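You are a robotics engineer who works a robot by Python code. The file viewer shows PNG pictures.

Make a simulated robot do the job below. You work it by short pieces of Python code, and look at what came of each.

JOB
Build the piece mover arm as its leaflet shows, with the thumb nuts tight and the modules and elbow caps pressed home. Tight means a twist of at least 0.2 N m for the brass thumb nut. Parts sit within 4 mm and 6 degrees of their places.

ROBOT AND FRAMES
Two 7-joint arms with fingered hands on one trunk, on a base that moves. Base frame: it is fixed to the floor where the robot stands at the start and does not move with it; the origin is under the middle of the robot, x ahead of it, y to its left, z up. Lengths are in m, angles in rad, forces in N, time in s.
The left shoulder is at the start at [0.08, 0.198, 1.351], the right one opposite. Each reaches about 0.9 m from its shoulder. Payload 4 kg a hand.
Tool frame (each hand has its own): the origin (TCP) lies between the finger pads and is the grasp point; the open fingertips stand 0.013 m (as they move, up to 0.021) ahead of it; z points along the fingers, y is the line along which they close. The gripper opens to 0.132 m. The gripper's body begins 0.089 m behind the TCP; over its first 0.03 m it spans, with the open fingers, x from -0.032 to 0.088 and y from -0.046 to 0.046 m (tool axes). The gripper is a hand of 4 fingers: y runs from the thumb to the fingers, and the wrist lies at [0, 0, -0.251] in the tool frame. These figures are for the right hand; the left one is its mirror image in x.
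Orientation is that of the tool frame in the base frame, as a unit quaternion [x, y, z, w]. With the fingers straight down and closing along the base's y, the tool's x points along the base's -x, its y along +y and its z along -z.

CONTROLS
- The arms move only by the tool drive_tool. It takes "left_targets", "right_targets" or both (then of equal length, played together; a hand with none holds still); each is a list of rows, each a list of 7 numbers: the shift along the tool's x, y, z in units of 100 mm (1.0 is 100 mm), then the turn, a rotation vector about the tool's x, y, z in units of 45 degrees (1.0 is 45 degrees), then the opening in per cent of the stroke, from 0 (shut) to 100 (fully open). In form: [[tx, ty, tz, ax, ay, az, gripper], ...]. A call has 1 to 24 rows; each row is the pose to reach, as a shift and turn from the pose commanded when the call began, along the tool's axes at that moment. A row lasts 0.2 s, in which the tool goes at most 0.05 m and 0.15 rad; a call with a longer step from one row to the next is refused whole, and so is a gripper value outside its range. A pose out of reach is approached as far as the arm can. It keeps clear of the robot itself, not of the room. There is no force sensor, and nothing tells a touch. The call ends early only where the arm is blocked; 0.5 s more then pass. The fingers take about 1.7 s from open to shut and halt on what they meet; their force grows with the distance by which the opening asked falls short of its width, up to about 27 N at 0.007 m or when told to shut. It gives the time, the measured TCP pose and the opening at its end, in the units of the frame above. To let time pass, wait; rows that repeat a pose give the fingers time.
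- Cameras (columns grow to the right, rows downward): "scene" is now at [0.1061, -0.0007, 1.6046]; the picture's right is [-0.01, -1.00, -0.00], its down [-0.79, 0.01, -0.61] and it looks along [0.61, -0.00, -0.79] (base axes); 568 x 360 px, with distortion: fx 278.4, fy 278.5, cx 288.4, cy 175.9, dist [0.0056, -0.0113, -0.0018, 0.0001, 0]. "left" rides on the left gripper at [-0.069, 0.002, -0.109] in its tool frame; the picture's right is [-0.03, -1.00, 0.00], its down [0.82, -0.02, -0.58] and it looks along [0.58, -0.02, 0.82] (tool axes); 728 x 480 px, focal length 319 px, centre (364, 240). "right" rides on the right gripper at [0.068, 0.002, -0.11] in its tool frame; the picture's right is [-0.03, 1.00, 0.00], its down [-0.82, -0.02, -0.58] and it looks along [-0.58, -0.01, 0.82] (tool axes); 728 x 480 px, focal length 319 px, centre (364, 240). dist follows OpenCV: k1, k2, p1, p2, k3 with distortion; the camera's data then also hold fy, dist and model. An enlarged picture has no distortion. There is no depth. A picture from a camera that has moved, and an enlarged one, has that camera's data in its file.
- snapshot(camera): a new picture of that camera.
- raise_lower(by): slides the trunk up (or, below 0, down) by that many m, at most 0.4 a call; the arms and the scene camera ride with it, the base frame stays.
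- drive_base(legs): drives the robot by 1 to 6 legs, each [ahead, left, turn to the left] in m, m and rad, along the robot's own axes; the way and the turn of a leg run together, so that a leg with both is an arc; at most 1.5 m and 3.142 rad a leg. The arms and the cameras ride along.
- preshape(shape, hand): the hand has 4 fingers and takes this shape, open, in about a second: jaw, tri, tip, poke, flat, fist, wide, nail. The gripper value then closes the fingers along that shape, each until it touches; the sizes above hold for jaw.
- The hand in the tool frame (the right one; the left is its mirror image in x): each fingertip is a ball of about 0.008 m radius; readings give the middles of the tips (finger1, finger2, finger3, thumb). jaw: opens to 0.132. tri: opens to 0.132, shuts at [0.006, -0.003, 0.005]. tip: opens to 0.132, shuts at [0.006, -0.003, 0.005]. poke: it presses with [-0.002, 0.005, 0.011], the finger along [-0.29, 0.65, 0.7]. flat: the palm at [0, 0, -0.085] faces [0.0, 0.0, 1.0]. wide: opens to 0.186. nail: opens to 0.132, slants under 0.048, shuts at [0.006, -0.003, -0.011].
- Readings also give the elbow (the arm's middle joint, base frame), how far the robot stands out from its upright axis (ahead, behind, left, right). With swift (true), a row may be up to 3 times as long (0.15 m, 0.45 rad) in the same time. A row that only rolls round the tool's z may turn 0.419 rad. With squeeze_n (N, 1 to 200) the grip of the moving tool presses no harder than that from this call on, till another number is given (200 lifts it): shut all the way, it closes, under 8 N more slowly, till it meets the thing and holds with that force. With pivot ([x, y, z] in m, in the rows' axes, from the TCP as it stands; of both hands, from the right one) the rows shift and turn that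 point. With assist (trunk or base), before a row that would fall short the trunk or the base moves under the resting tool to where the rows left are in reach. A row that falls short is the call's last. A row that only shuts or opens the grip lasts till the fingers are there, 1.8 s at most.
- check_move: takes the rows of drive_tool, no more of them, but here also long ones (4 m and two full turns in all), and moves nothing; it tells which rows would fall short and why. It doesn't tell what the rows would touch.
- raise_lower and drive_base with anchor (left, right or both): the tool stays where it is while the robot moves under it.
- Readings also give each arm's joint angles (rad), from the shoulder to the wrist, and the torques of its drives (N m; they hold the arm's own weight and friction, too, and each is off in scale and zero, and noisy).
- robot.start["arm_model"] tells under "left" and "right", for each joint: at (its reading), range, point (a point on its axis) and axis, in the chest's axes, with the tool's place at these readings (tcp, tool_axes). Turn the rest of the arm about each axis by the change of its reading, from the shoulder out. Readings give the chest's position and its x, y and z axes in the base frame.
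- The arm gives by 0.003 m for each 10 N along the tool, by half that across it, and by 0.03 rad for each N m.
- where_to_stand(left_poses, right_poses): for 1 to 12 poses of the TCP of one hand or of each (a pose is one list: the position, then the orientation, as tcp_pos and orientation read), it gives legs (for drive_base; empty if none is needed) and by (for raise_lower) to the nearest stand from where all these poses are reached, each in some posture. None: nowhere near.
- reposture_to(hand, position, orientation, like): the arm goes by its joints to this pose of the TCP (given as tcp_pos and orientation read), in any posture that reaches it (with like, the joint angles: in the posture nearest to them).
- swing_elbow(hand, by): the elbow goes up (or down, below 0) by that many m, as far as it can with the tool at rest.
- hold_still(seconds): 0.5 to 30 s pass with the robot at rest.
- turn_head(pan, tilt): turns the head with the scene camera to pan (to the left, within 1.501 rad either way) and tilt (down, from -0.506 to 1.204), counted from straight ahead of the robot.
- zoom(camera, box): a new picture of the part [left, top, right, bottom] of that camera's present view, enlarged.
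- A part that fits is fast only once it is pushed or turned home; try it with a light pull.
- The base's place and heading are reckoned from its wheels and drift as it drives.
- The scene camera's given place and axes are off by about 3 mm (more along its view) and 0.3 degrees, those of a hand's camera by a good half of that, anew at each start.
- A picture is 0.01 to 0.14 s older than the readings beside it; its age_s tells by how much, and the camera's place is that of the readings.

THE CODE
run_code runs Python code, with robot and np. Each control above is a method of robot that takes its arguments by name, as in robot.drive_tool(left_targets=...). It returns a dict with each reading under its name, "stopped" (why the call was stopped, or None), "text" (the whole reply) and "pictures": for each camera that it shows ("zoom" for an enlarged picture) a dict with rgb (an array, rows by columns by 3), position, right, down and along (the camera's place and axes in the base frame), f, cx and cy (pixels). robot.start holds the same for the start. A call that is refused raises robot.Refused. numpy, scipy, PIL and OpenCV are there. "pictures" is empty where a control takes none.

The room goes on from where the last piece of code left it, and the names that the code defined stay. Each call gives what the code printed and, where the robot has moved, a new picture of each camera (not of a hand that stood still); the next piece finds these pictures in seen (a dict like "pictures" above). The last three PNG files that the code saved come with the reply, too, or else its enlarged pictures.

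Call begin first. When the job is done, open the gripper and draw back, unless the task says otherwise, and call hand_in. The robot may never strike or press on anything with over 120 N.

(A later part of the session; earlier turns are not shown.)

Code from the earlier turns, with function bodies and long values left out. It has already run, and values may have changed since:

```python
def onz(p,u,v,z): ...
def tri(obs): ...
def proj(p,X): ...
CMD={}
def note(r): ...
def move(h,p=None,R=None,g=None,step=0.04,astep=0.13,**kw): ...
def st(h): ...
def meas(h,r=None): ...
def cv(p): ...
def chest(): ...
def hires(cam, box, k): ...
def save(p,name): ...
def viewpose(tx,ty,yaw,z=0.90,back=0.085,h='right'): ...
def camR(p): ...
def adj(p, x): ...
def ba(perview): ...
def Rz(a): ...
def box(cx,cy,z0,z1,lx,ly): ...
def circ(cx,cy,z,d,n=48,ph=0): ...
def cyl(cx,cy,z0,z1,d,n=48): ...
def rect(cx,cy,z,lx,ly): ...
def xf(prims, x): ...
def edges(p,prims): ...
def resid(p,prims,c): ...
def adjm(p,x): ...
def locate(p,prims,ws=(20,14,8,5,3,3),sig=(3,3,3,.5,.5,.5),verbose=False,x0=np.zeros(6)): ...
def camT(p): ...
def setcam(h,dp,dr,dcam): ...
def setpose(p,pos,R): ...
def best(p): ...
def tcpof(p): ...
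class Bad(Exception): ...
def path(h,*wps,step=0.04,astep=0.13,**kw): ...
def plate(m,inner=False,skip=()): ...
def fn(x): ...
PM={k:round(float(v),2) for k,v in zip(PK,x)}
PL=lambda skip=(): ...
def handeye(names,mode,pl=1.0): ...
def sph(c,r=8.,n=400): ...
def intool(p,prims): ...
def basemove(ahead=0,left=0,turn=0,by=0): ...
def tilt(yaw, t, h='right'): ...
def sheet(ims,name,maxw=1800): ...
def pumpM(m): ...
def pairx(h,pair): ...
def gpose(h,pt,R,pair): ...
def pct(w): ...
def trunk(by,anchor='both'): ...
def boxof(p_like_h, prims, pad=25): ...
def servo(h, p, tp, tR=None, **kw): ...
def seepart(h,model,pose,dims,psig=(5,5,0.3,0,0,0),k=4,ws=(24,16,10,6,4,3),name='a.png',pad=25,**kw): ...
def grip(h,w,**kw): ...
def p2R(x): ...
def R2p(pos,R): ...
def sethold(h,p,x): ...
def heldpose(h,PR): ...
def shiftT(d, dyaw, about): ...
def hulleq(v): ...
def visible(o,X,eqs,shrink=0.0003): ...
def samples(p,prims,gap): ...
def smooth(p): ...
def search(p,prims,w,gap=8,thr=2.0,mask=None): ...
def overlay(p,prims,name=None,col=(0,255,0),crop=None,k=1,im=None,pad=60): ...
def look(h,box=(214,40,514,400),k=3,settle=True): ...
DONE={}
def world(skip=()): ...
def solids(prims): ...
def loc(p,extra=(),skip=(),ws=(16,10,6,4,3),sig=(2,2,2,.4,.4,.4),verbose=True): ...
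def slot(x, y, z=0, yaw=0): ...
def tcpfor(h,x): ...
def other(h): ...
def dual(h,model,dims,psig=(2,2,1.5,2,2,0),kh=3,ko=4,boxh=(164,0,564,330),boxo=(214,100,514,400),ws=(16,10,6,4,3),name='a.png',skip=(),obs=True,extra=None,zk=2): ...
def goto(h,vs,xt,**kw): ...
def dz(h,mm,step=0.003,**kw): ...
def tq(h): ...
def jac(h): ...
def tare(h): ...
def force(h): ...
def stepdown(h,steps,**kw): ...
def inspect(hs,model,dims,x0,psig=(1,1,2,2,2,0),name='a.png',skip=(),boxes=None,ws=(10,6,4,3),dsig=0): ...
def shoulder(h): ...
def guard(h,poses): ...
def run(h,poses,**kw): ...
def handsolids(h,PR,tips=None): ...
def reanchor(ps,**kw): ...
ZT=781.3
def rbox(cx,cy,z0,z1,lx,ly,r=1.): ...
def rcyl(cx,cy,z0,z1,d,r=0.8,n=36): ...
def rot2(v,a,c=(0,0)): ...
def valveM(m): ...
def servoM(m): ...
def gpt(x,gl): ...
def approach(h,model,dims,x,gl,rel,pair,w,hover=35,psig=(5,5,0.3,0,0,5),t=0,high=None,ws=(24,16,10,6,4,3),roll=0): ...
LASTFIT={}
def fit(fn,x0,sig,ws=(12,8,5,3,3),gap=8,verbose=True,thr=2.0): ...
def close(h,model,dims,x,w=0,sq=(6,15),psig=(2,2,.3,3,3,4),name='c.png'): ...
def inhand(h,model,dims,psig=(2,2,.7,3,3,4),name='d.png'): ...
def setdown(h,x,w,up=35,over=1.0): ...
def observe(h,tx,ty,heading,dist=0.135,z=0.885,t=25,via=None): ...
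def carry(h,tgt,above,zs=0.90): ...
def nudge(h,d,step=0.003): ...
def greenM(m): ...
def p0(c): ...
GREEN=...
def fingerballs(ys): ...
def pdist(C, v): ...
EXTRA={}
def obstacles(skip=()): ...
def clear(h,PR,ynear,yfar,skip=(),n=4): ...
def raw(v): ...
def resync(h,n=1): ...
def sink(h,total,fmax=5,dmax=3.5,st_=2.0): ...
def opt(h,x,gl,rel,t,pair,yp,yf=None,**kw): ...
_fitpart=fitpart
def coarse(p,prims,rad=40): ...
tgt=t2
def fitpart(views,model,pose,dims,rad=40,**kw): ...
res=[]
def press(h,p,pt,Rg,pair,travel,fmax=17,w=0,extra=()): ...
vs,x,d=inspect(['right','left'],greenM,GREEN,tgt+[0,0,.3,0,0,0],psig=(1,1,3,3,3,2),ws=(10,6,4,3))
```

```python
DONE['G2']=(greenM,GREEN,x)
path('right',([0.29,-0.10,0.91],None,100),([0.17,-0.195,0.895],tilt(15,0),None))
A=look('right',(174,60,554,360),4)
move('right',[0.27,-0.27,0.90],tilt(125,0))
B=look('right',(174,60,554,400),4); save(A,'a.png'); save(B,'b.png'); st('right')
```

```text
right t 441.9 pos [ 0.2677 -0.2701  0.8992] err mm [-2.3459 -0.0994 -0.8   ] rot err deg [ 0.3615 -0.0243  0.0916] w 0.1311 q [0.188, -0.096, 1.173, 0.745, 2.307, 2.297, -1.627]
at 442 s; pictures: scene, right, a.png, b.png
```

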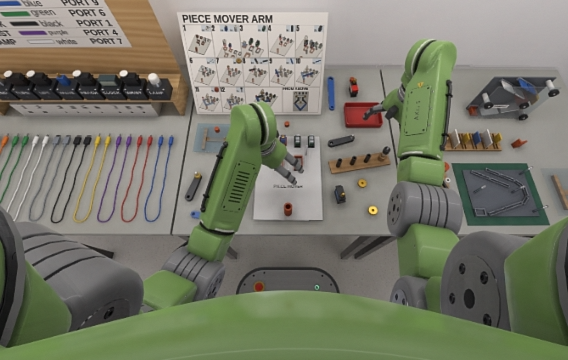

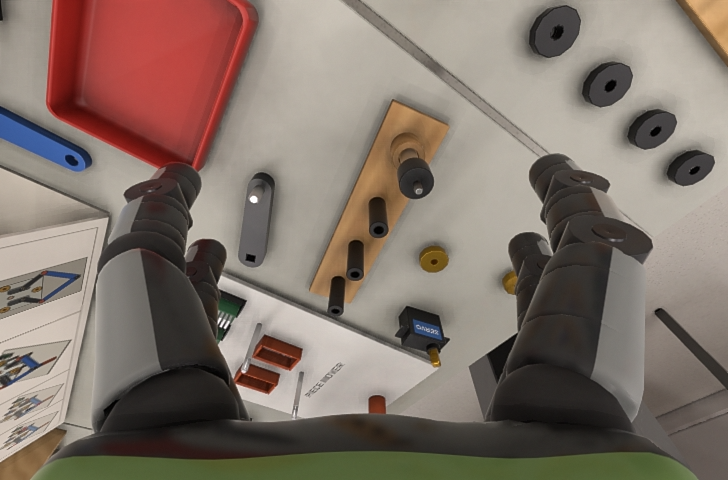

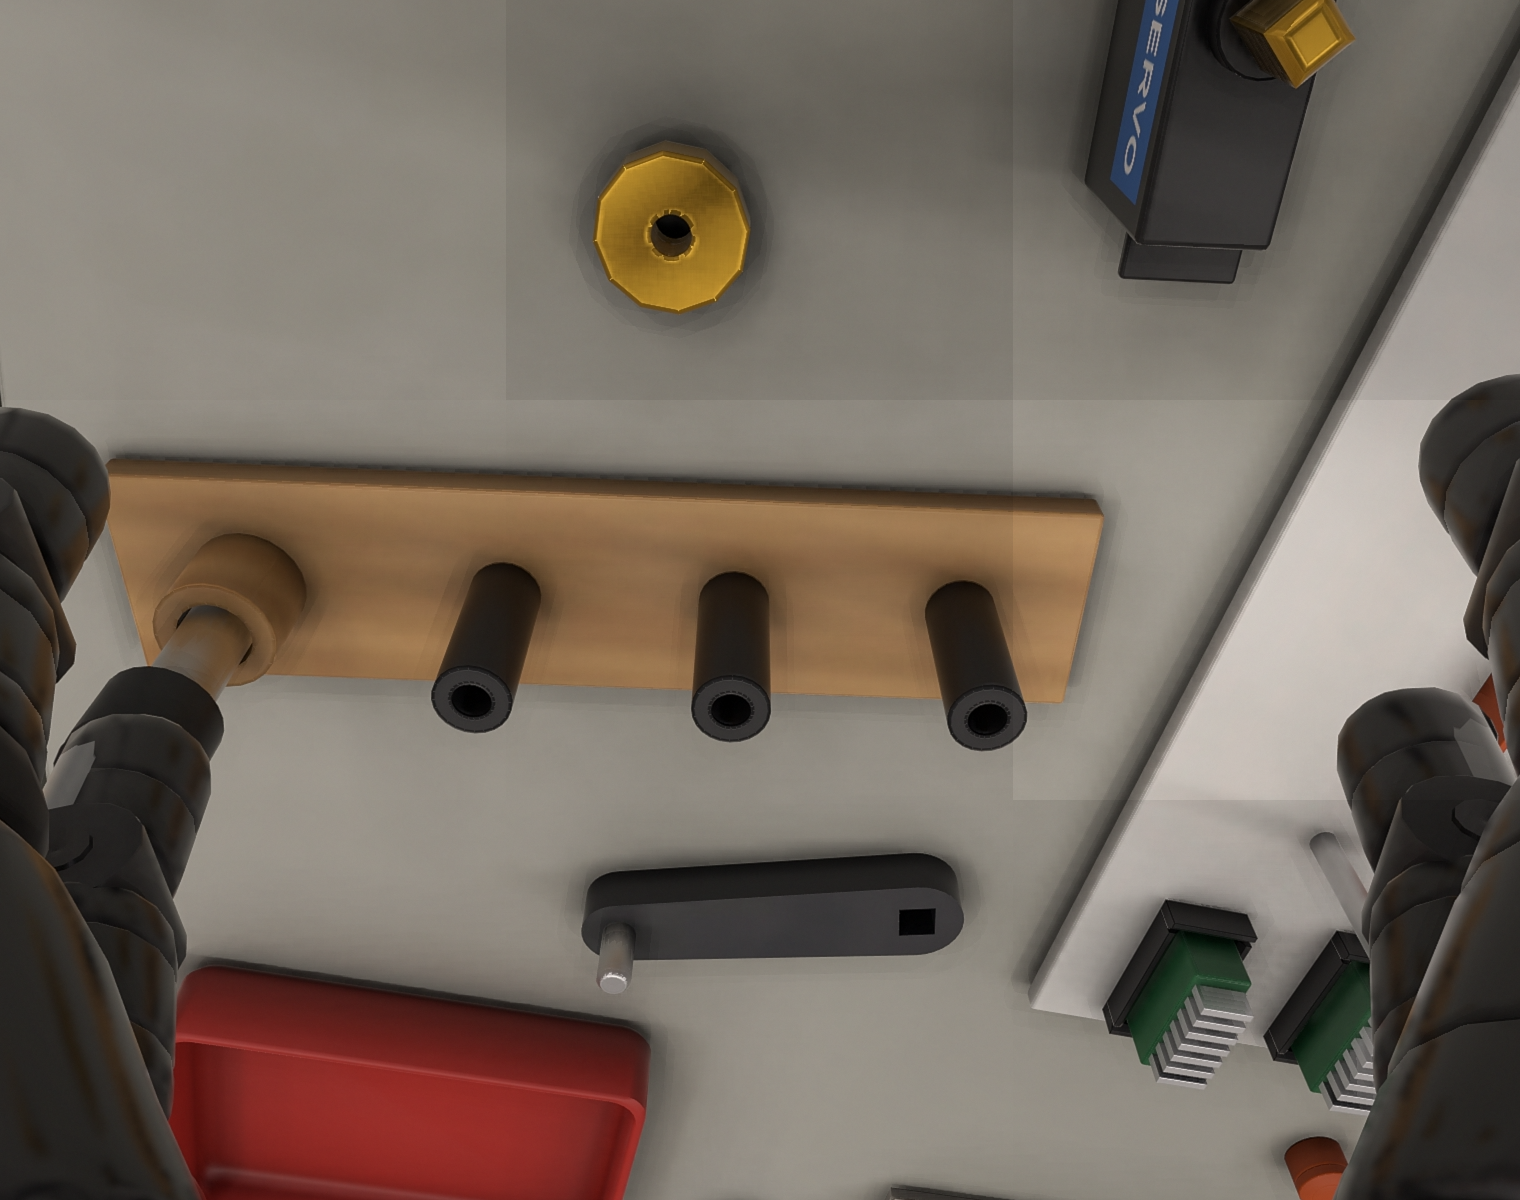

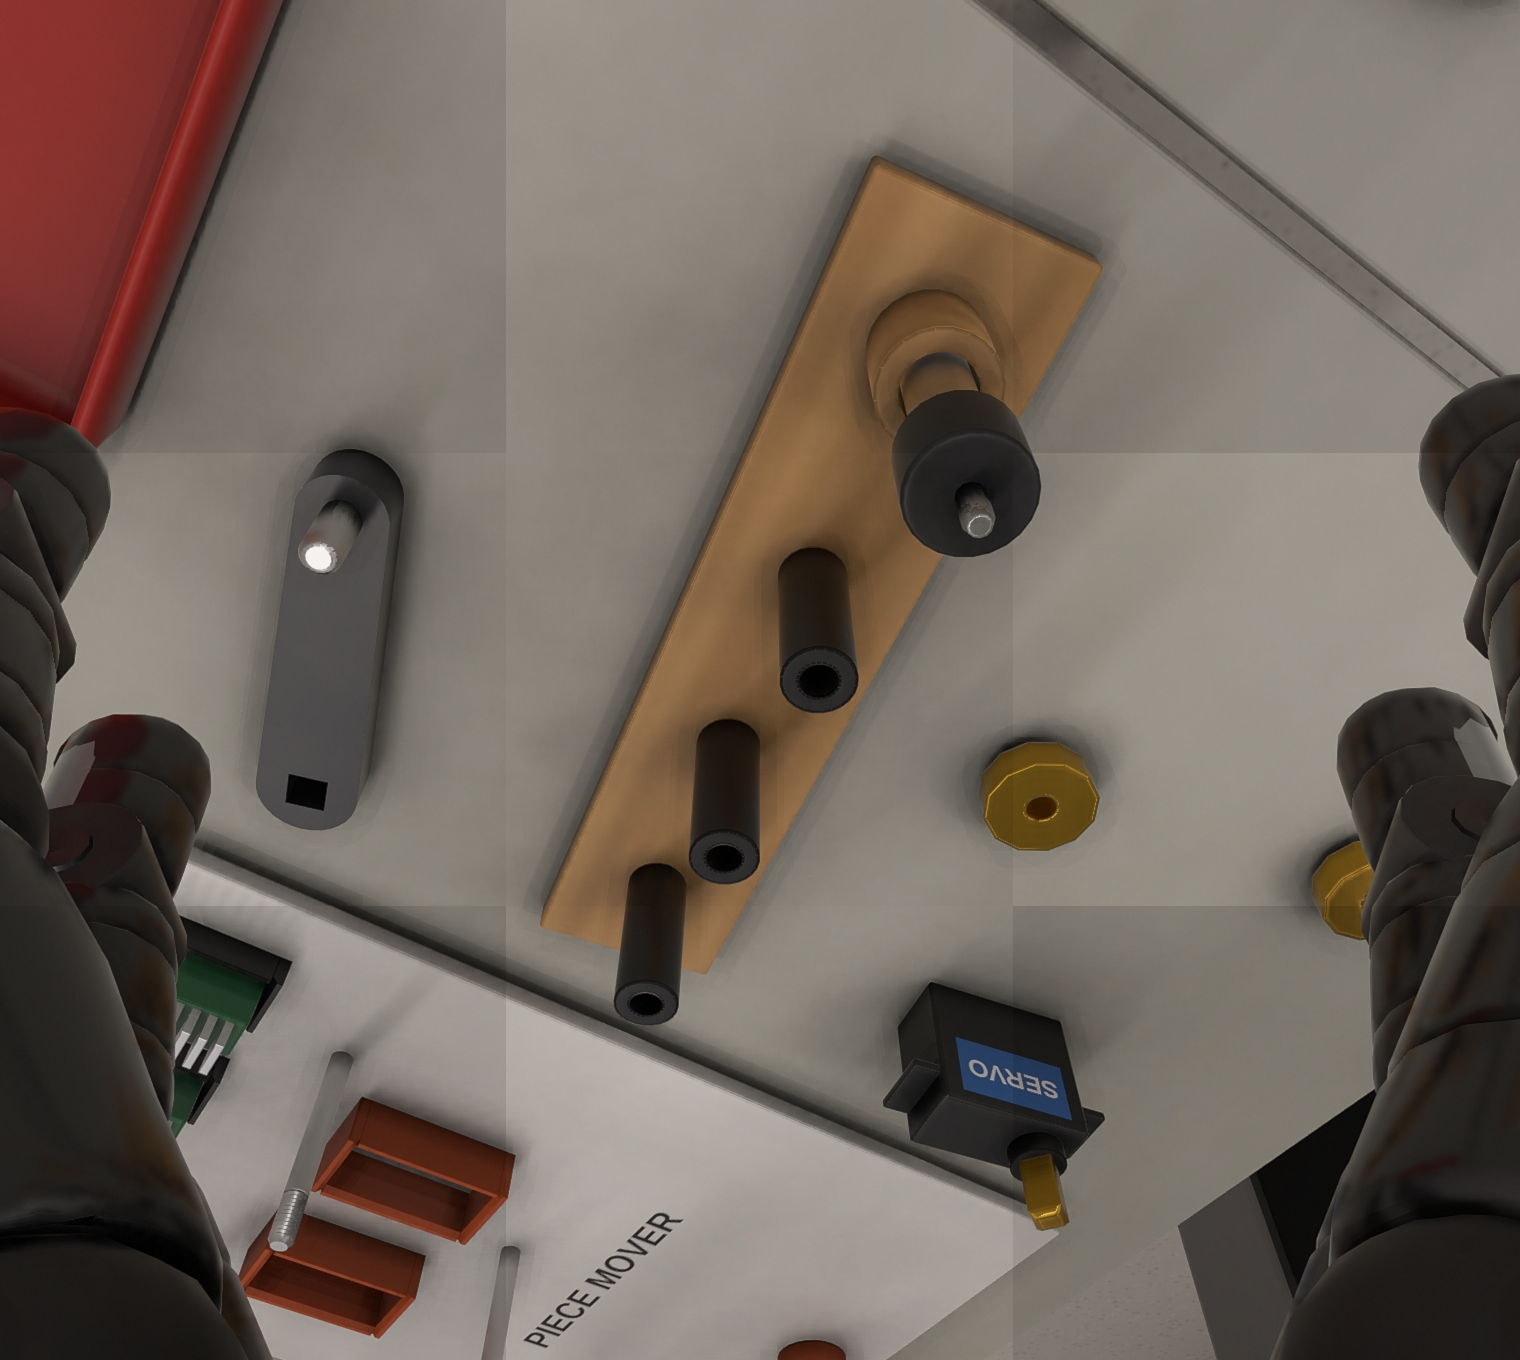

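```python
A=loc(A,ws=(10,8,5,3),sig=(.6,.6,.6,.12,.12,.12)); B=loc(B,ws=(10,8,5,3),sig=(.6,.6,.6,.12,.12,.12))
tops=[tri([(A,*a),(B,*b)]) for a,b in zip([(987,718),(731,708),(472,700)],[(646,1003),(724,857),(819,680)])]; print(tops)
print('rack',tri([(A,1103,516),(B,706,974)]),tri([(A,1064,702),(B,541,925)]),'nut',tri([(A,671,234),(B,1041,807)]),'pin',tri([(A,613,984),(B,318,557)]),tri([(A,917,922),(B,307,792)]),'shaft',tri([(A,1313,38),(B,1049,1222)]))
def spacerM(m): return [('hull',rcyl(0,0,0,m['h'],m['d'],0.6)),('loop',circ(0,0,m['h'],m['di'],32))]
SP=[]
for i,(X,e) in enumerate(tops):
    xx,d=fitpart([A,B],spacerM,[X[0]*1000,X[1]*1000,X[2]*1000-38,0,0,0],dict(h=38,d=13,di=7),psig=(2,2,3,0,0,0),dsig=2.,ws=(8,6,4,3,3),name='a.png',gap=3,rad=0); SP.append(xx)
SPACER=d
def nutM(m): return [('hull',rcyl(0,0,0,m['h'],m['d'],0.8,12)),('loop',circ(0,0,m['h'],m['di'],24))]
X=tri([(A,671,234),(B,1041,807)])[0]*1000
nut1P,NUT=fitpart([A,B],nutM,[X[0],X[1],ZT,0,0,12],dict(h=X[2]-ZT,d=26,di=7.5),psig=(2,2,.3,0,0,15),dsig=2.,ws=(8,6,4,3,3),name='b.png',gap=3,rad=0)
def crankM(m):
    pr=[('hull',np.vstack([cyl(0,0,0,m['h'],m['d0']),cyl(m['L'],0,0,m['h'],m['d1'])])),('loop',rect(0,0,m['h'],m['s'],m['s'])),
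        ('hull',np.vstack([cyl(m['L'],0,m['h']-1,m['hp']-1.2,m['dp'],24),circ(m['L'],0,m['hp'],m['dp']-2.4,24)]))]
    if 'hc' in m: pr.append(('hull',rcyl(m['L'],0,m['h']-1,m['hc'],m['dc'],0.6)))
    return pr
X=tri([(A,917,922),(B,307,792)])[0]*1000; Y=tri([(A,613,984),(B,318,557)])[0]*1000
crankAP,CRANKA=fitpart([A,B],crankM,[X[0],X[1],ZT,0,0,np.degrees(np.arctan2(*(Y-X)[[1,0]]))],dict(h=X[2]-ZT,d0=22,d1=18,L=np.linalg.norm((Y-X)[:2]),s=8.6,hp=Y[2]-ZT,dp=7),psig=(2,2,.3,0,0,2),dsig=1.5,ws=(8,6,4,3,3),name='c.png',gap=3,rad=0)
```

```text
fit: n 428 inl 0.93 med 0.29 |   cam right corr [ 0.43 -0.43 -0.31  0.14 -0.02  0.02] sd [0.35 0.4  0.38 0.07 0.07 0.05]
fit: n 551 inl 0.83 med 0.42 |   cam right corr [-0.2   0.9   0.39  0.05  0.12  0.08] sd [0.38 0.34 0.32 0.06 0.05 0.04]
[(array([ 0.2134, -0.1431,  0.8254]), [0.08, 0.08]), (array([ 0.2218, -0.1872,  0.8252]), [0.08, 0.08]), (array([ 0.2302, -0.2314,  0.8254]), [0.2, 0.2])]
rack (array([ 0.1874, -0.1233,  0.7883]), [0.19, 0.19]) (array([ 0.2299, -0.1146,  0.7875]), [0.37, 0.37]) nut (array([ 0.1548, -0.2129,  0.7911]), [0.11, 0.11]) pin (array([ 0.3137, -0.1943,  0.8079]), [0.21, 0.21]) (array([ 0.2938, -0.1272,  0.7923]), [0.24, 0.24]) shaft (array([ 0.1028, -0.1428,  0.8377]), [0.02, 0.02])
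fit: n 345 inl 1.00 med 0.14 | pose [ 213.38 -143.06  788.15    0.      0.      0.  ] sd [0.48 0.59 0.91 0.   0.   0.  ] {'h': 37.79, 'd': 13.82, 'di': 6.83}
fit: n 351 inl 1.00 med 0.17 | pose [ 221.78 -187.19  787.98    0.      0.      0.  ] sd [0.47 0.49 0.9  0.   0.   0.  ] {'h': 37.88, 'd': 13.86, 'di': 6.88}
fit: n 363 inl 0.99 med 0.19 | pose [ 230.23 -231.41  787.91    0.      0.      0.  ] sd [0.46 0.44 0.89 0.   0.   0.  ] {'h': 37.91, 'd': 13.85, 'di': 6.88}
fit: n 360 inl 0.85 med 0.37 | pose [ 154.76 -212.62  781.35    0.      0.     17.14] sd [0.47 0.46 0.29 0.   0.   0.89] {'h': 10.38, 'd': 25.1, 'di': 6.83}
fit: n 763 inl 0.97 med 0.12 | pose [ 293.85 -127.67  781.23    0.      0.    -73.65] sd [0.49 0.54 0.29 0.   0.   0.09] {'h': 11.77, 'd0': 21.95, 'd1': 17.98, 'L': 69.69, 's': 8.28, 'hp': 26.51, 'dp': 7.9}
at 442 s; pictures: a.png, b.png, c.png
```

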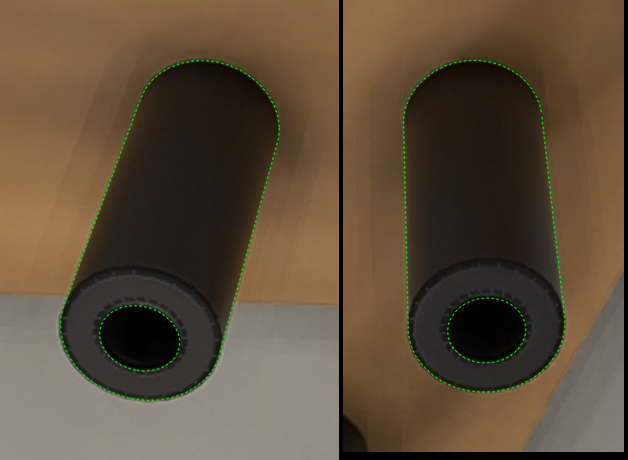

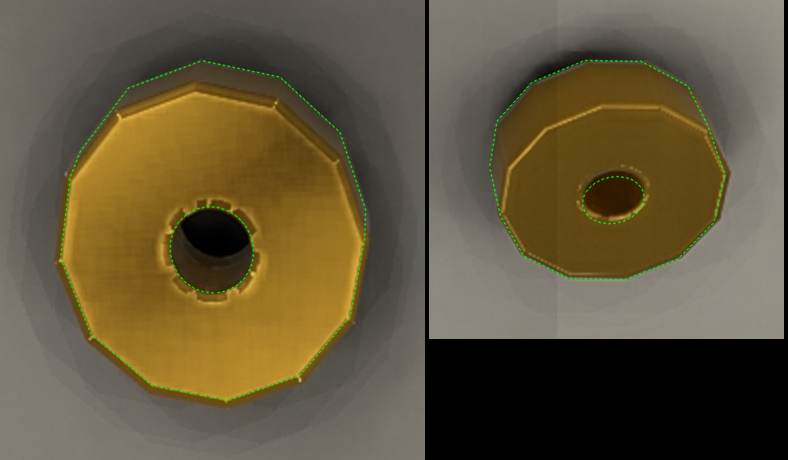

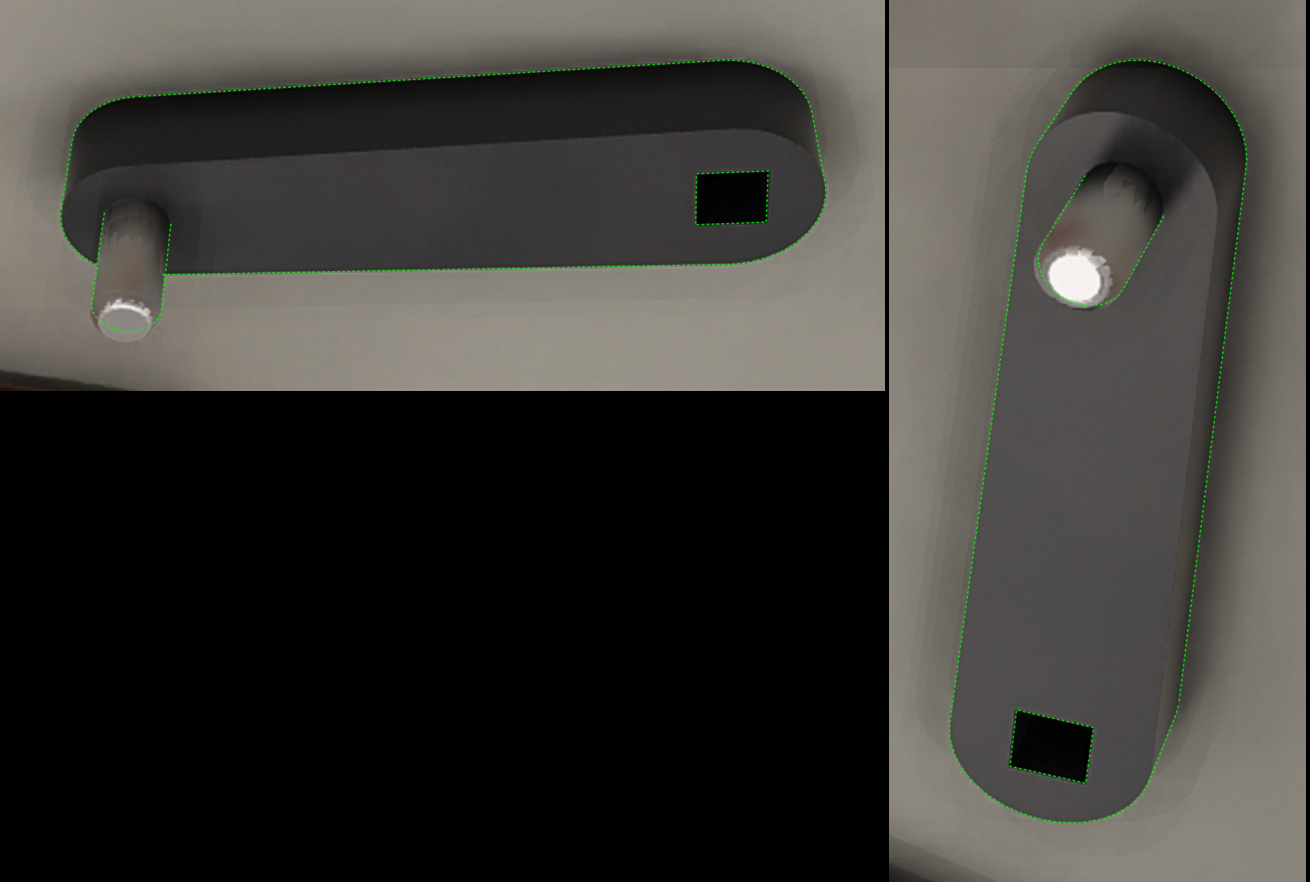

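```python
SPACER=dict(h=38,d=13.9,di=6.9); NUT=dict(h=10.2,d=25.9,di=6.9); CRANKA.update(h=12,hp=28,L=70)
for i in range(3): SP[i][2]=787.6; EXTRA['sp%d'%i]=(spacerM,SPACER,SP[i])
EXTRA['rack']=(raw(rot2(box(226,-208,ZT,787.6,45,182),10.8,(226,-208))),{},np.zeros(6))
EXTRA['tool']=(raw(cyl(238.6,-275.5,ZT,ZT+80,22)),{},np.zeros(6))
tL,tR,tF=slot(PM['sBx'],55),slot(PM['sBx'],-55),slot(PM['sFx'],0)
print(opt('right',SP[0],[0,0,29],101,0,'near',20,skip=('sp0',)))
for t,nm,hd in[(tL,'sL',140),(tL,'sL',155),(tR,'sR',100),(tR,'sR',140),(tF,'sF',100)]: print(nm,hd,opt('right',t,[0,0,29],hd,0,'near',13,5,skip=(nm,)),opt('right',t,[0,0,29],hd,0,'near',19,skip=(nm,)))
observe('left',0.252,0.066,-80,dist=0.15,t=20,z=0.885)
x=approach('right',spacerM,SPACER,SP[0],[0,0,29],101,'near',24,psig=(4,4,.5,0,0,0),high=0.90)
```

```text
{'rack': 19.3, 'plate': 19.3, 'table': 25.6}
sL 140 {'pump': 3.3, 'svL': 6.3, 'ring': 14.4} {'pump': 2.3, 'svL': 5.3, 'ring': 12.3}
sL 155 {'svL': 5.5, 'pump': 11.1, 'ring': 14.1} {'svL': 5.3, 'pump': 11.5, 'ring': 14.7}
sR 100 {'svR': 5.3, 'G2': 11.5, 'G1': 13.0} {'svR': 5.3, 'G1': 7.4, 'G2': 9.9}
sR 140 {'svR': 5.3, 'G1': 10.5, 'G2': 14.7} {'svR': 5.3, 'G1': 8.0, 'g1': 14.7}
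sF 100 {'svL': 13.3, 'svR': 14.5, 'plate': 19.3} {'svL': 8.2, 'svR': 14.8, 'plate': 19.3}
coarse [0.4 0.2 0. ] [0.8] fit: n 144 inl 0.90 med 0.56 | pose [ 213.8  -142.84  787.88    0.      0.      0.  ] sd [0.04 0.13 0.37 0.   0.   0.  ] 
coarse [-0.1 -0.8  0. ] [0.73] fit: n 176 inl 0.75 med 0.55 | pose [ 213.73 -143.8   788.43    0.      0.      0.  ] sd [0.03 0.12 0.26 0.   0.   0.  ] 
rest [ 0.45 -0.11 -2.26]
at 454 s; pictures: scene, right, left, a.png, b.png
```

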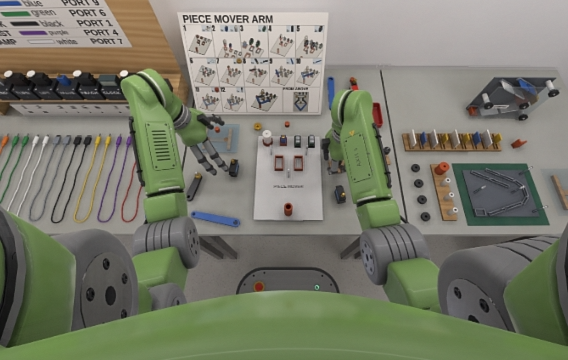

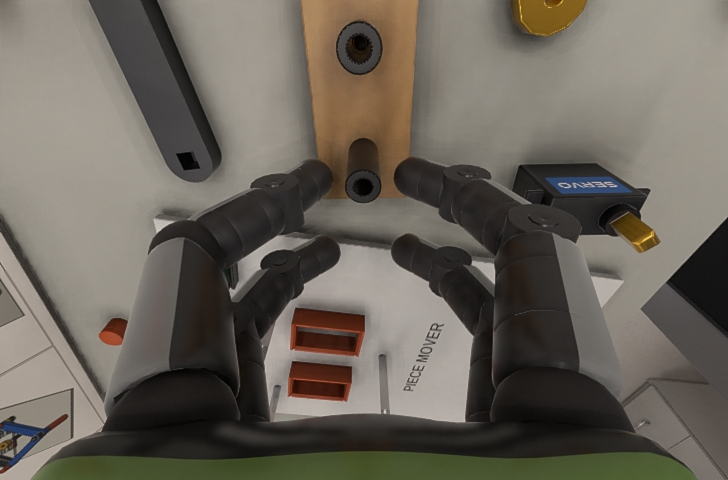

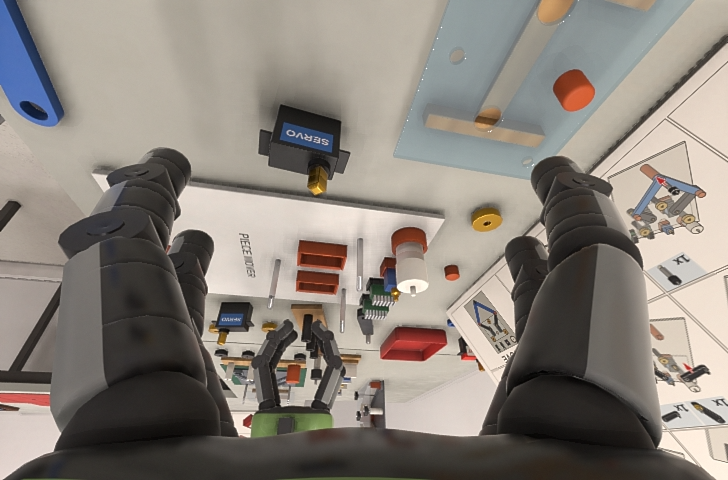

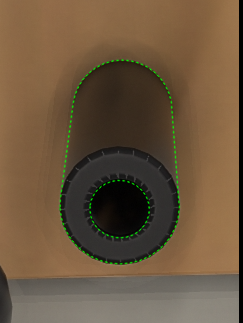

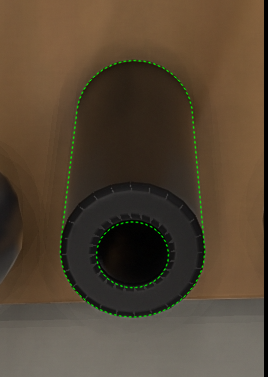

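```python
def gpose(h,pt,R,pair): return np.array(pt,float)-R.apply([pairx(h,pair),0.0007,0.005])
move('right',CMD['right'][0]-CMD['right'][1].apply([0,0.0007,0]))
x=close('right',spacerM,SPACER,x,w=8,sq=(5,10),psig=(2,2,.5,3,3,0))
tare('right'); stepdown('right',[5,10,10,15],step=0.005); x=inhand('right',spacerM,SPACER,psig=(2,2,.7,3,3,0))
```

```text
width 0.01 [[0.0177, 0.0128, 0.0049], [-0.0179, 0.0083, 0.0013], [-0.0183, -0.007, 0.0028], [0.019, -0.0137, 0.0046]]
width 0.0089 [[0.0177, 0.0128, 0.0049], [-0.0178, 0.0078, 0.0039], [-0.0186, -0.007, 0.0035], [0.019, -0.012, 0.0044]]
coarse [-1.2 -0.1  0. ] [0.64] fit: n 155 inl 0.79 med 0.35 | pose [ 213.03 -143.82  788.66    0.31   -0.45    0.  ] sd [0.06 0.13 0.37 0.17 0.11 0.  ] 
in hand mm [18.6197  0.8805 33.8633] axis [ 0.0007  0.0084 -1.    ]
cmd z 827.6 meas-cmd [-0.8  0.1 -0.7] F [-0.8 -0.6  1.5] w 0.0084
cmd z 837.6 meas-cmd [-0.7 -0.2  0.2] F [0.  0.  0.2] w 0.0092
cmd z 847.6 meas-cmd [-1.  -0.   0.4] F [-0.2  0.1  0.6] w 0.0091
cmd z 862.6 meas-cmd [-1.   0.1 -1.1] F [-0.1 -0.   0.1] w 0.0091
coarse [ 0.3 -0.1  0. ] [0.75] fit: n 160 inl 0.96 med 0.37 | pose [ 213.76 -143.35  828.07    0.48   -0.08   -0.03] sd [0.06 0.14 0.41 0.17 0.11 0.  ] 
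in hand mm [18.7046  0.7438 33.7194] axis [ 0.0048  0.0033 -1.    ]
at 462 s; pictures: scene, right, c.png, d.png
```

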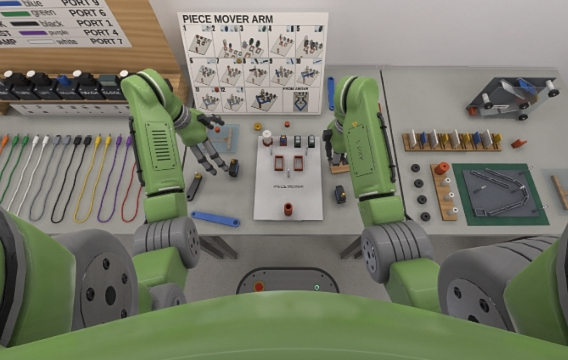

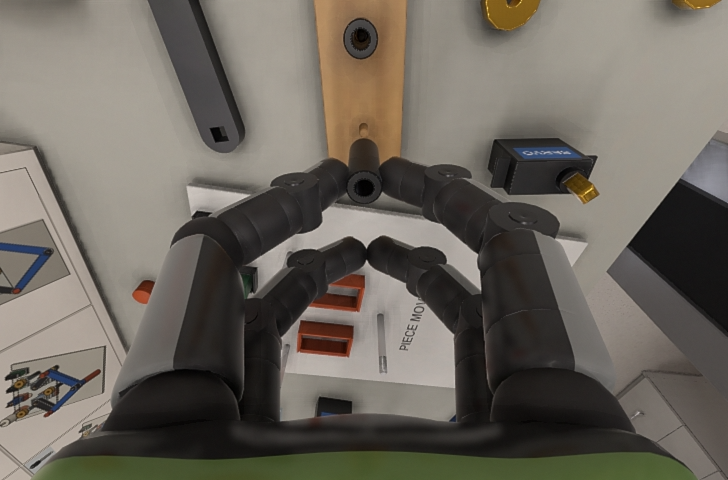

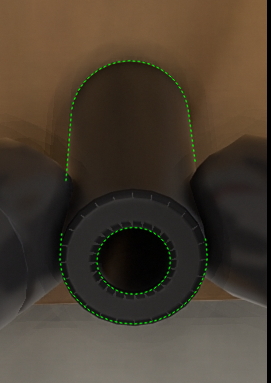

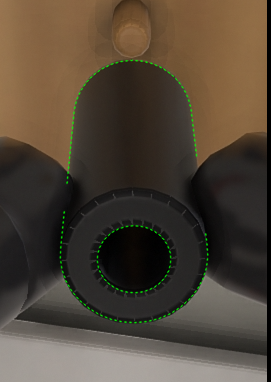

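```python
del EXTRA['sp0']
tgt=tL+[0,0,0,0,0,54]
carry('right',tgt,54.2+6,zs=0.90); st('right')
vs,x=dual('right',spacerM,SPACER,psig=(2,2,1,3,3,0)); print('to target',(x-tgt).round(2))
```

```text
right t 467.1 pos [0.2357 0.0755 0.8827] err mm [ 0.6784  1.0672 -0.4262] rot err deg [ 0.1298 -0.1562 -0.0793] w 0.0085 q [-0.564, 0.101, 0.979, 0.682, 2.365, 2.189, -1.33]
fit: n 652 inl 0.84 med 0.27 |   cam right corr [-0.72  1.29  0.07  0.25  0.09 -0.04] sd [0.21 0.27 0.12 0.08 0.05 0.04]
fit: n 846 inl 0.91 med 0.32 |   cam left corr [ 0.82  1.34  0.89  0.15 -0.13  0.08] sd [0.26 0.2  0.21 0.04 0.05 0.03]
coarse [-0.1 -0.  -0.8] [0.83, 0.82] fit: n 185 inl 0.91 med 0.35 | pose [251.27  67.24 848.52  -0.09  -0.7   53.93] sd [0.08 0.08 0.12 0.17 0.18 0.  ] 
in hand mm [18.7731  0.7684 34.418 ] axis [-0.0001  0.0054 -1.    ]
to target [-0.48  1.55 59.22 -0.09 -0.7   0.  ]
at 468 s; pictures: scene, right, a.png
```

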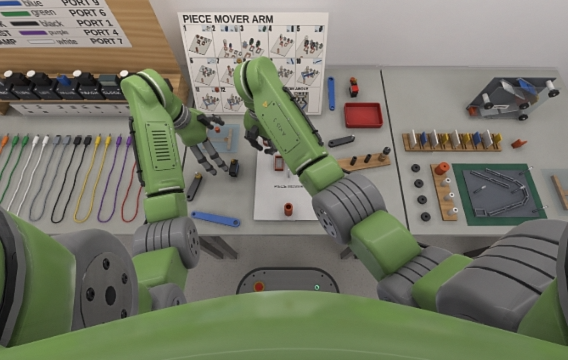

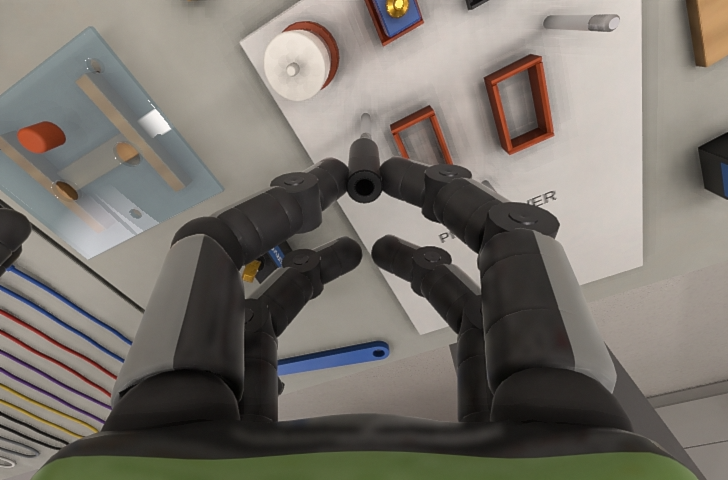

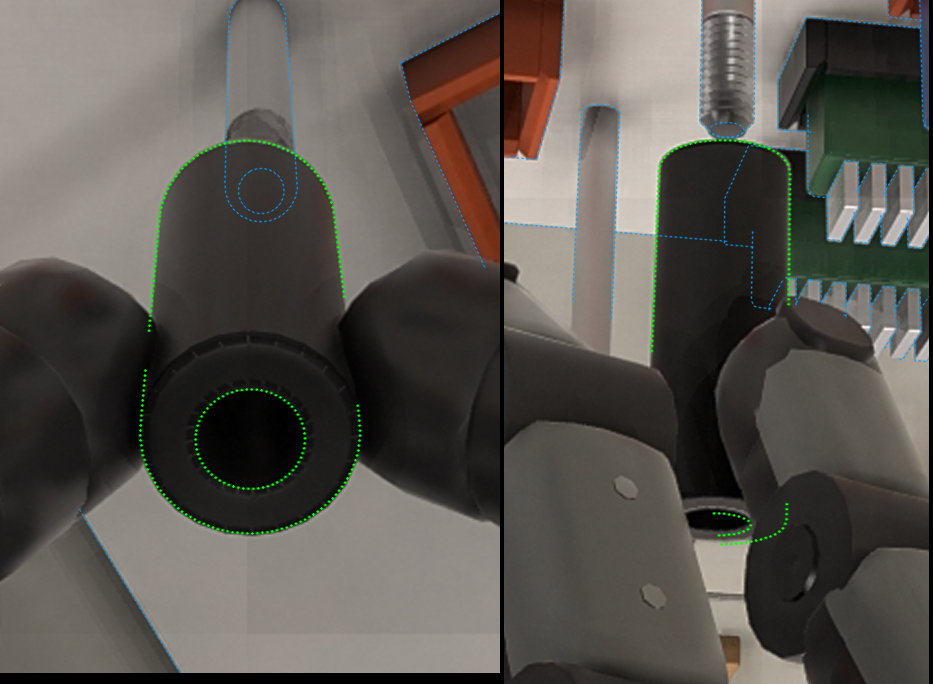

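```python
def align(h,model,dims,tgt,above,psig,tol=0.5,n=3,vs=None,**kw):
    for i in range(n):
        if vs is not None: goto(h,vs,tgt+[0,0,above,0,0,0],step=0.003)
        vs,x=dual(h,model,dims,psig=psig,**kw); e=x-tgt; e[5]=(e[5]+180)%360-180; print('>> to target',e.round(2))
        if LASTFIT['inl']<0.6: raise Bad('poor fit')
        if np.hypot(*e[:2])<tol and abs(e[2]-above)<1.2 and np.abs(e[3:5]).max()<1.5 and (psig[5]==0 or abs(e[5])<0.8): return vs,x
    raise Bad('not aligned')
vs,x=align('right',spacerM,SPACER,tgt,56.5,(2,2,1,3,3,0),vs=vs)
tare('right'); d=sink('right',12,fmax=3,dmax=2.5)
if d>=12: sink('right',45,fmax=3,dmax=2.5,st_=5)
vs,x=dual('right',spacerM,SPACER,psig=(2,2,1,3,3,0)); print('to target',(x-tgt).round(2))
```

```text
fit: n 651 inl 0.85 med 0.25 |   cam right corr [-0.69  1.6   0.22  0.24  0.06 -0.05] sd [0.19 0.26 0.11 0.08 0.05 0.04]
fit: n 835 inl 0.92 med 0.31 |   cam left corr [ 0.87  1.35  0.91  0.15 -0.14  0.08] sd [0.27 0.2  0.22 0.04 0.05 0.03]
coarse [-0.   0.1  0.5] [0.81, 0.77] fit: n 185 inl 0.90 med 0.31 | pose [251.65  65.3  846.89  -0.56   0.1   53.93] sd [0.08 0.08 0.11 0.16 0.18 0.  ] 
in hand mm [18.7682  0.9698 33.7664] axis [ 0.0003 -0.0032 -1.    ]
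>> to target [-0.1  -0.38 57.59 -0.56  0.1   0.  ]
2.0:lag-1.1,F-0.1  4.0:lag-0.4,F-0.8  6.0:lag0.2,F-1.1  8.0:lag0.2,F-1.0  10.0:lag0.7,F-0.8  12.0:lag0.5,F0.1  
5.0:lag0.5,F0.8  10.0:lag-1.1,F-0.4  15.0:lag-0.4,F0.1  20.0:lag0.5,F-0.1  25.0:lag1.9,F-0.4  30.0:lag0.9,F0.4  35.0:lag-0.3,F-0.6  40.0:lag-0.2,F-0.4  45.0:lag-0.9,F-0.3  
fit: n 720 inl 0.82 med 0.42 |   cam right corr [-0.15  1.97  0.06  0.29  0.02 -0.08] sd [0.1  0.09 0.06 0.04 0.04 0.03]
fit: n 494 inl 0.89 med 0.36 |   cam left corr [-0.23  1.48  0.76  0.15 -0.09  0.06] sd [0.42 0.24 0.25 0.05 0.07 0.03]
coarse [-0.1  0.1 -0.4] [0.63, 0.8] fit: n 132 inl 0.83 med 0.28 | pose [251.42  65.2  789.82  -0.1   -0.18  53.96] sd [0.09 0.08 0.16 0.19 0.21 0.  ] 
in hand mm [18.6567  0.713  34.0684] axis [ 0.0001  0.0039 -1.    ]
to target [-0.33 -0.48  0.52 -0.1  -0.18  0.03]
at 482 s; pictures: scene, right, a.png
```

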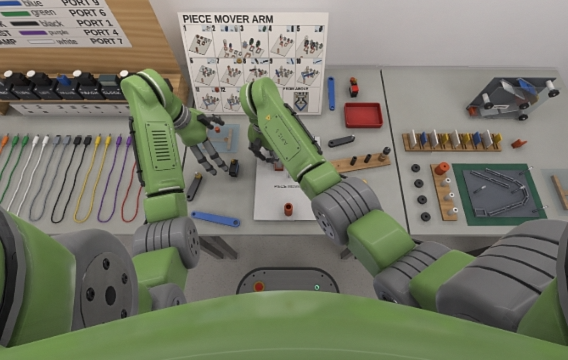

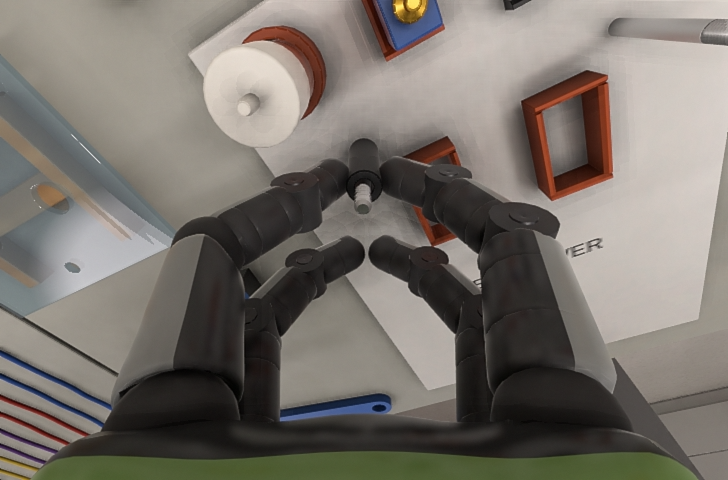

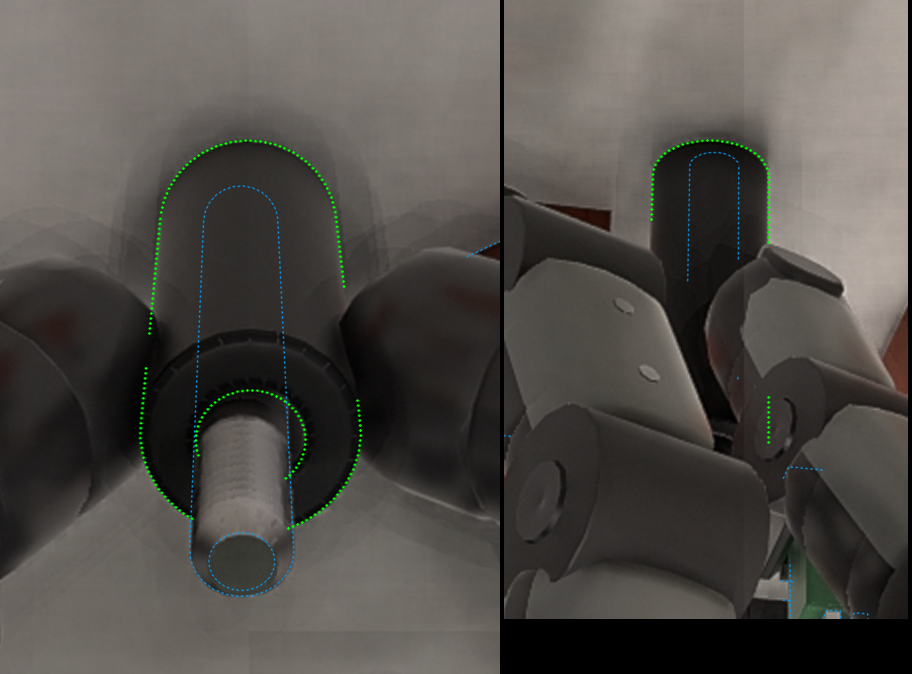

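```python
dz('right',-0.8); grip('right',22,squeeze_n=200); dz('right',50,step=0.012)
def spacerD(m): return [('hull',rcyl(0,0,0,m['h'],m['d'],0.6))]
DONE['spL']=(spacerD,SPACER,tL)
def fetch_spacer(i):
    x=approach('right',spacerM,SPACER,SP[i],[0,0,29],101,'near',24,psig=(4,4,.5,0,0,0),high=0.90)
    x=close('right',spacerM,SPACER,x,w=8,sq=(5,10),psig=(2,2,.5,3,3,0))
    tare('right'); stepdown('right',[5,10,25],step=0.005); x=inhand('right',spacerM,SPACER,psig=(2,2,.7,3,3,0)); del EXTRA['sp%d'%i]
    if LASTFIT['inl']<0.7: raise Bad('not in hand')
fetch_spacer(1)
tgt=tR+[0,0,0,0,0,15]
carry('right',tgt,54.2+6,zs=0.90)
observe('left',0.252,-0.044,-55,dist=0.16,t=15,z=0.895)
vs,x=dual('right',spacerM,SPACER,psig=(2,2,1,3,3,0)); print('to target',(x-tgt).round(2))
vs,x=align('right',spacerM,SPACER,tgt,56.5,(2,2,1,3,3,0),vs=vs)
```

```text
coarse [ 0.8 -0.   0. ] [0.76] fit: n 144 inl 0.86 med 0.48 | pose [ 222.58 -187.15  787.91    0.      0.      0.  ] sd [0.04 0.13 0.36 0.   0.   0.  ] 
coarse [-0.  -0.6  0. ] [0.75] fit: n 176 inl 0.76 med 0.43 | pose [ 222.57 -187.62  787.98    0.      0.      0.  ] sd [0.03 0.12 0.24 0.   0.   0.  ] 
rest [ 0.53  0.07 -3.52]
width 0.0096 [[0.0188, 0.0136, 0.0059], [-0.0181, 0.0086, 0.0028], [-0.0178, -0.0062, 0.0025], [0.019, -0.0129, 0.0051]]
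width 0.0094 [[0.0179, 0.0127, 0.0043], [-0.0181, 0.0086, 0.0028], [-0.0179, -0.0066, 0.0027], [0.0187, -0.0119, 0.0051]]
coarse [0.1 0.2 0. ] [0.69] fit: n 153 inl 0.75 med 0.42 | pose [ 222.82 -187.46  788.35    0.16   -0.31    0.  ] sd [0.06 0.13 0.38 0.17 0.12 0.  ] 
in hand mm [18.108   0.6722 33.1493] axis [ 0.0004  0.0064 -1.    ]
cmd z 827.3 meas-cmd [-1.6 -0.1 -0.4] F [ 0.3  0.3 -0.4] w 0.0094
cmd z 837.3 meas-cmd [-2.4  0.4 -0.8] F [ 0.4  0.4 -1.4] w 0.0094
cmd z 862.3 meas-cmd [-1.1  0.3 -0.4] F [ 0.1  0.1 -0.7] w 0.0094
coarse [0. 0. 0.] [0.82] fit: n 153 inl 0.80 med 0.31 | pose [ 222.82 -187.26  828.89    0.35   -0.31    0.02] sd [0.06 0.15 0.45 0.17 0.11 0.  ] 
in hand mm [18.1449  0.6745 32.8648] axis [ 0.0031  0.0065 -1.    ]
fit: n 905 inl 0.85 med 0.36 |   cam right corr [-0.3  -0.23  1.45 -0.09  0.09  0.05] sd [0.29 0.3  0.09 0.07 0.07 0.06]
fit: n 988 inl 0.91 med 0.35 |   cam left corr [ 0.38  0.17 -0.04  0.13 -0.26  0.14] sd [0.19 0.22 0.11 0.04 0.04 0.03]
coarse [-0.  -0.3  0.6] [0.78, 0.8] fit: n 182 inl 0.84 med 0.38 | pose [250.93 -43.62 849.04   0.37   0.2   14.99] sd [0.08 0.1  0.09 0.18 0.17 0.  ] 
in hand mm [18.411   0.7058 32.0854] axis [ 0.0055  0.006  -1.    ]
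to target [-0.68  0.7  59.74  0.37  0.2   0.06]
fit: n 886 inl 0.87 med 0.35 |   cam right corr [-0.33 -0.47  1.   -0.07  0.17  0.02] sd [0.29 0.29 0.1  0.07 0.07 0.06]
fit: n 988 inl 0.91 med 0.35 |   cam left corr [ 0.62  0.19  0.01  0.14 -0.27  0.13] sd [0.19 0.23 0.11 0.05 0.04 0.03]
coarse [-0.2 -0.1 -0.2] [0.76, 0.77] fit: n 181 inl 0.77 med 0.42 | pose [251.31 -44.54 845.09  -0.28  -0.29  14.98] sd [0.08 0.09 0.09 0.18 0.17 0.  ] 
in hand mm [18.288   0.6693 32.5081] axis [ 0.0027  0.0074 -1.    ]
>> to target [-0.3  -0.23 55.79 -0.28 -0.29  0.05]
at 509 s; pictures: scene, right, left, c.png, d.png, a.png
```

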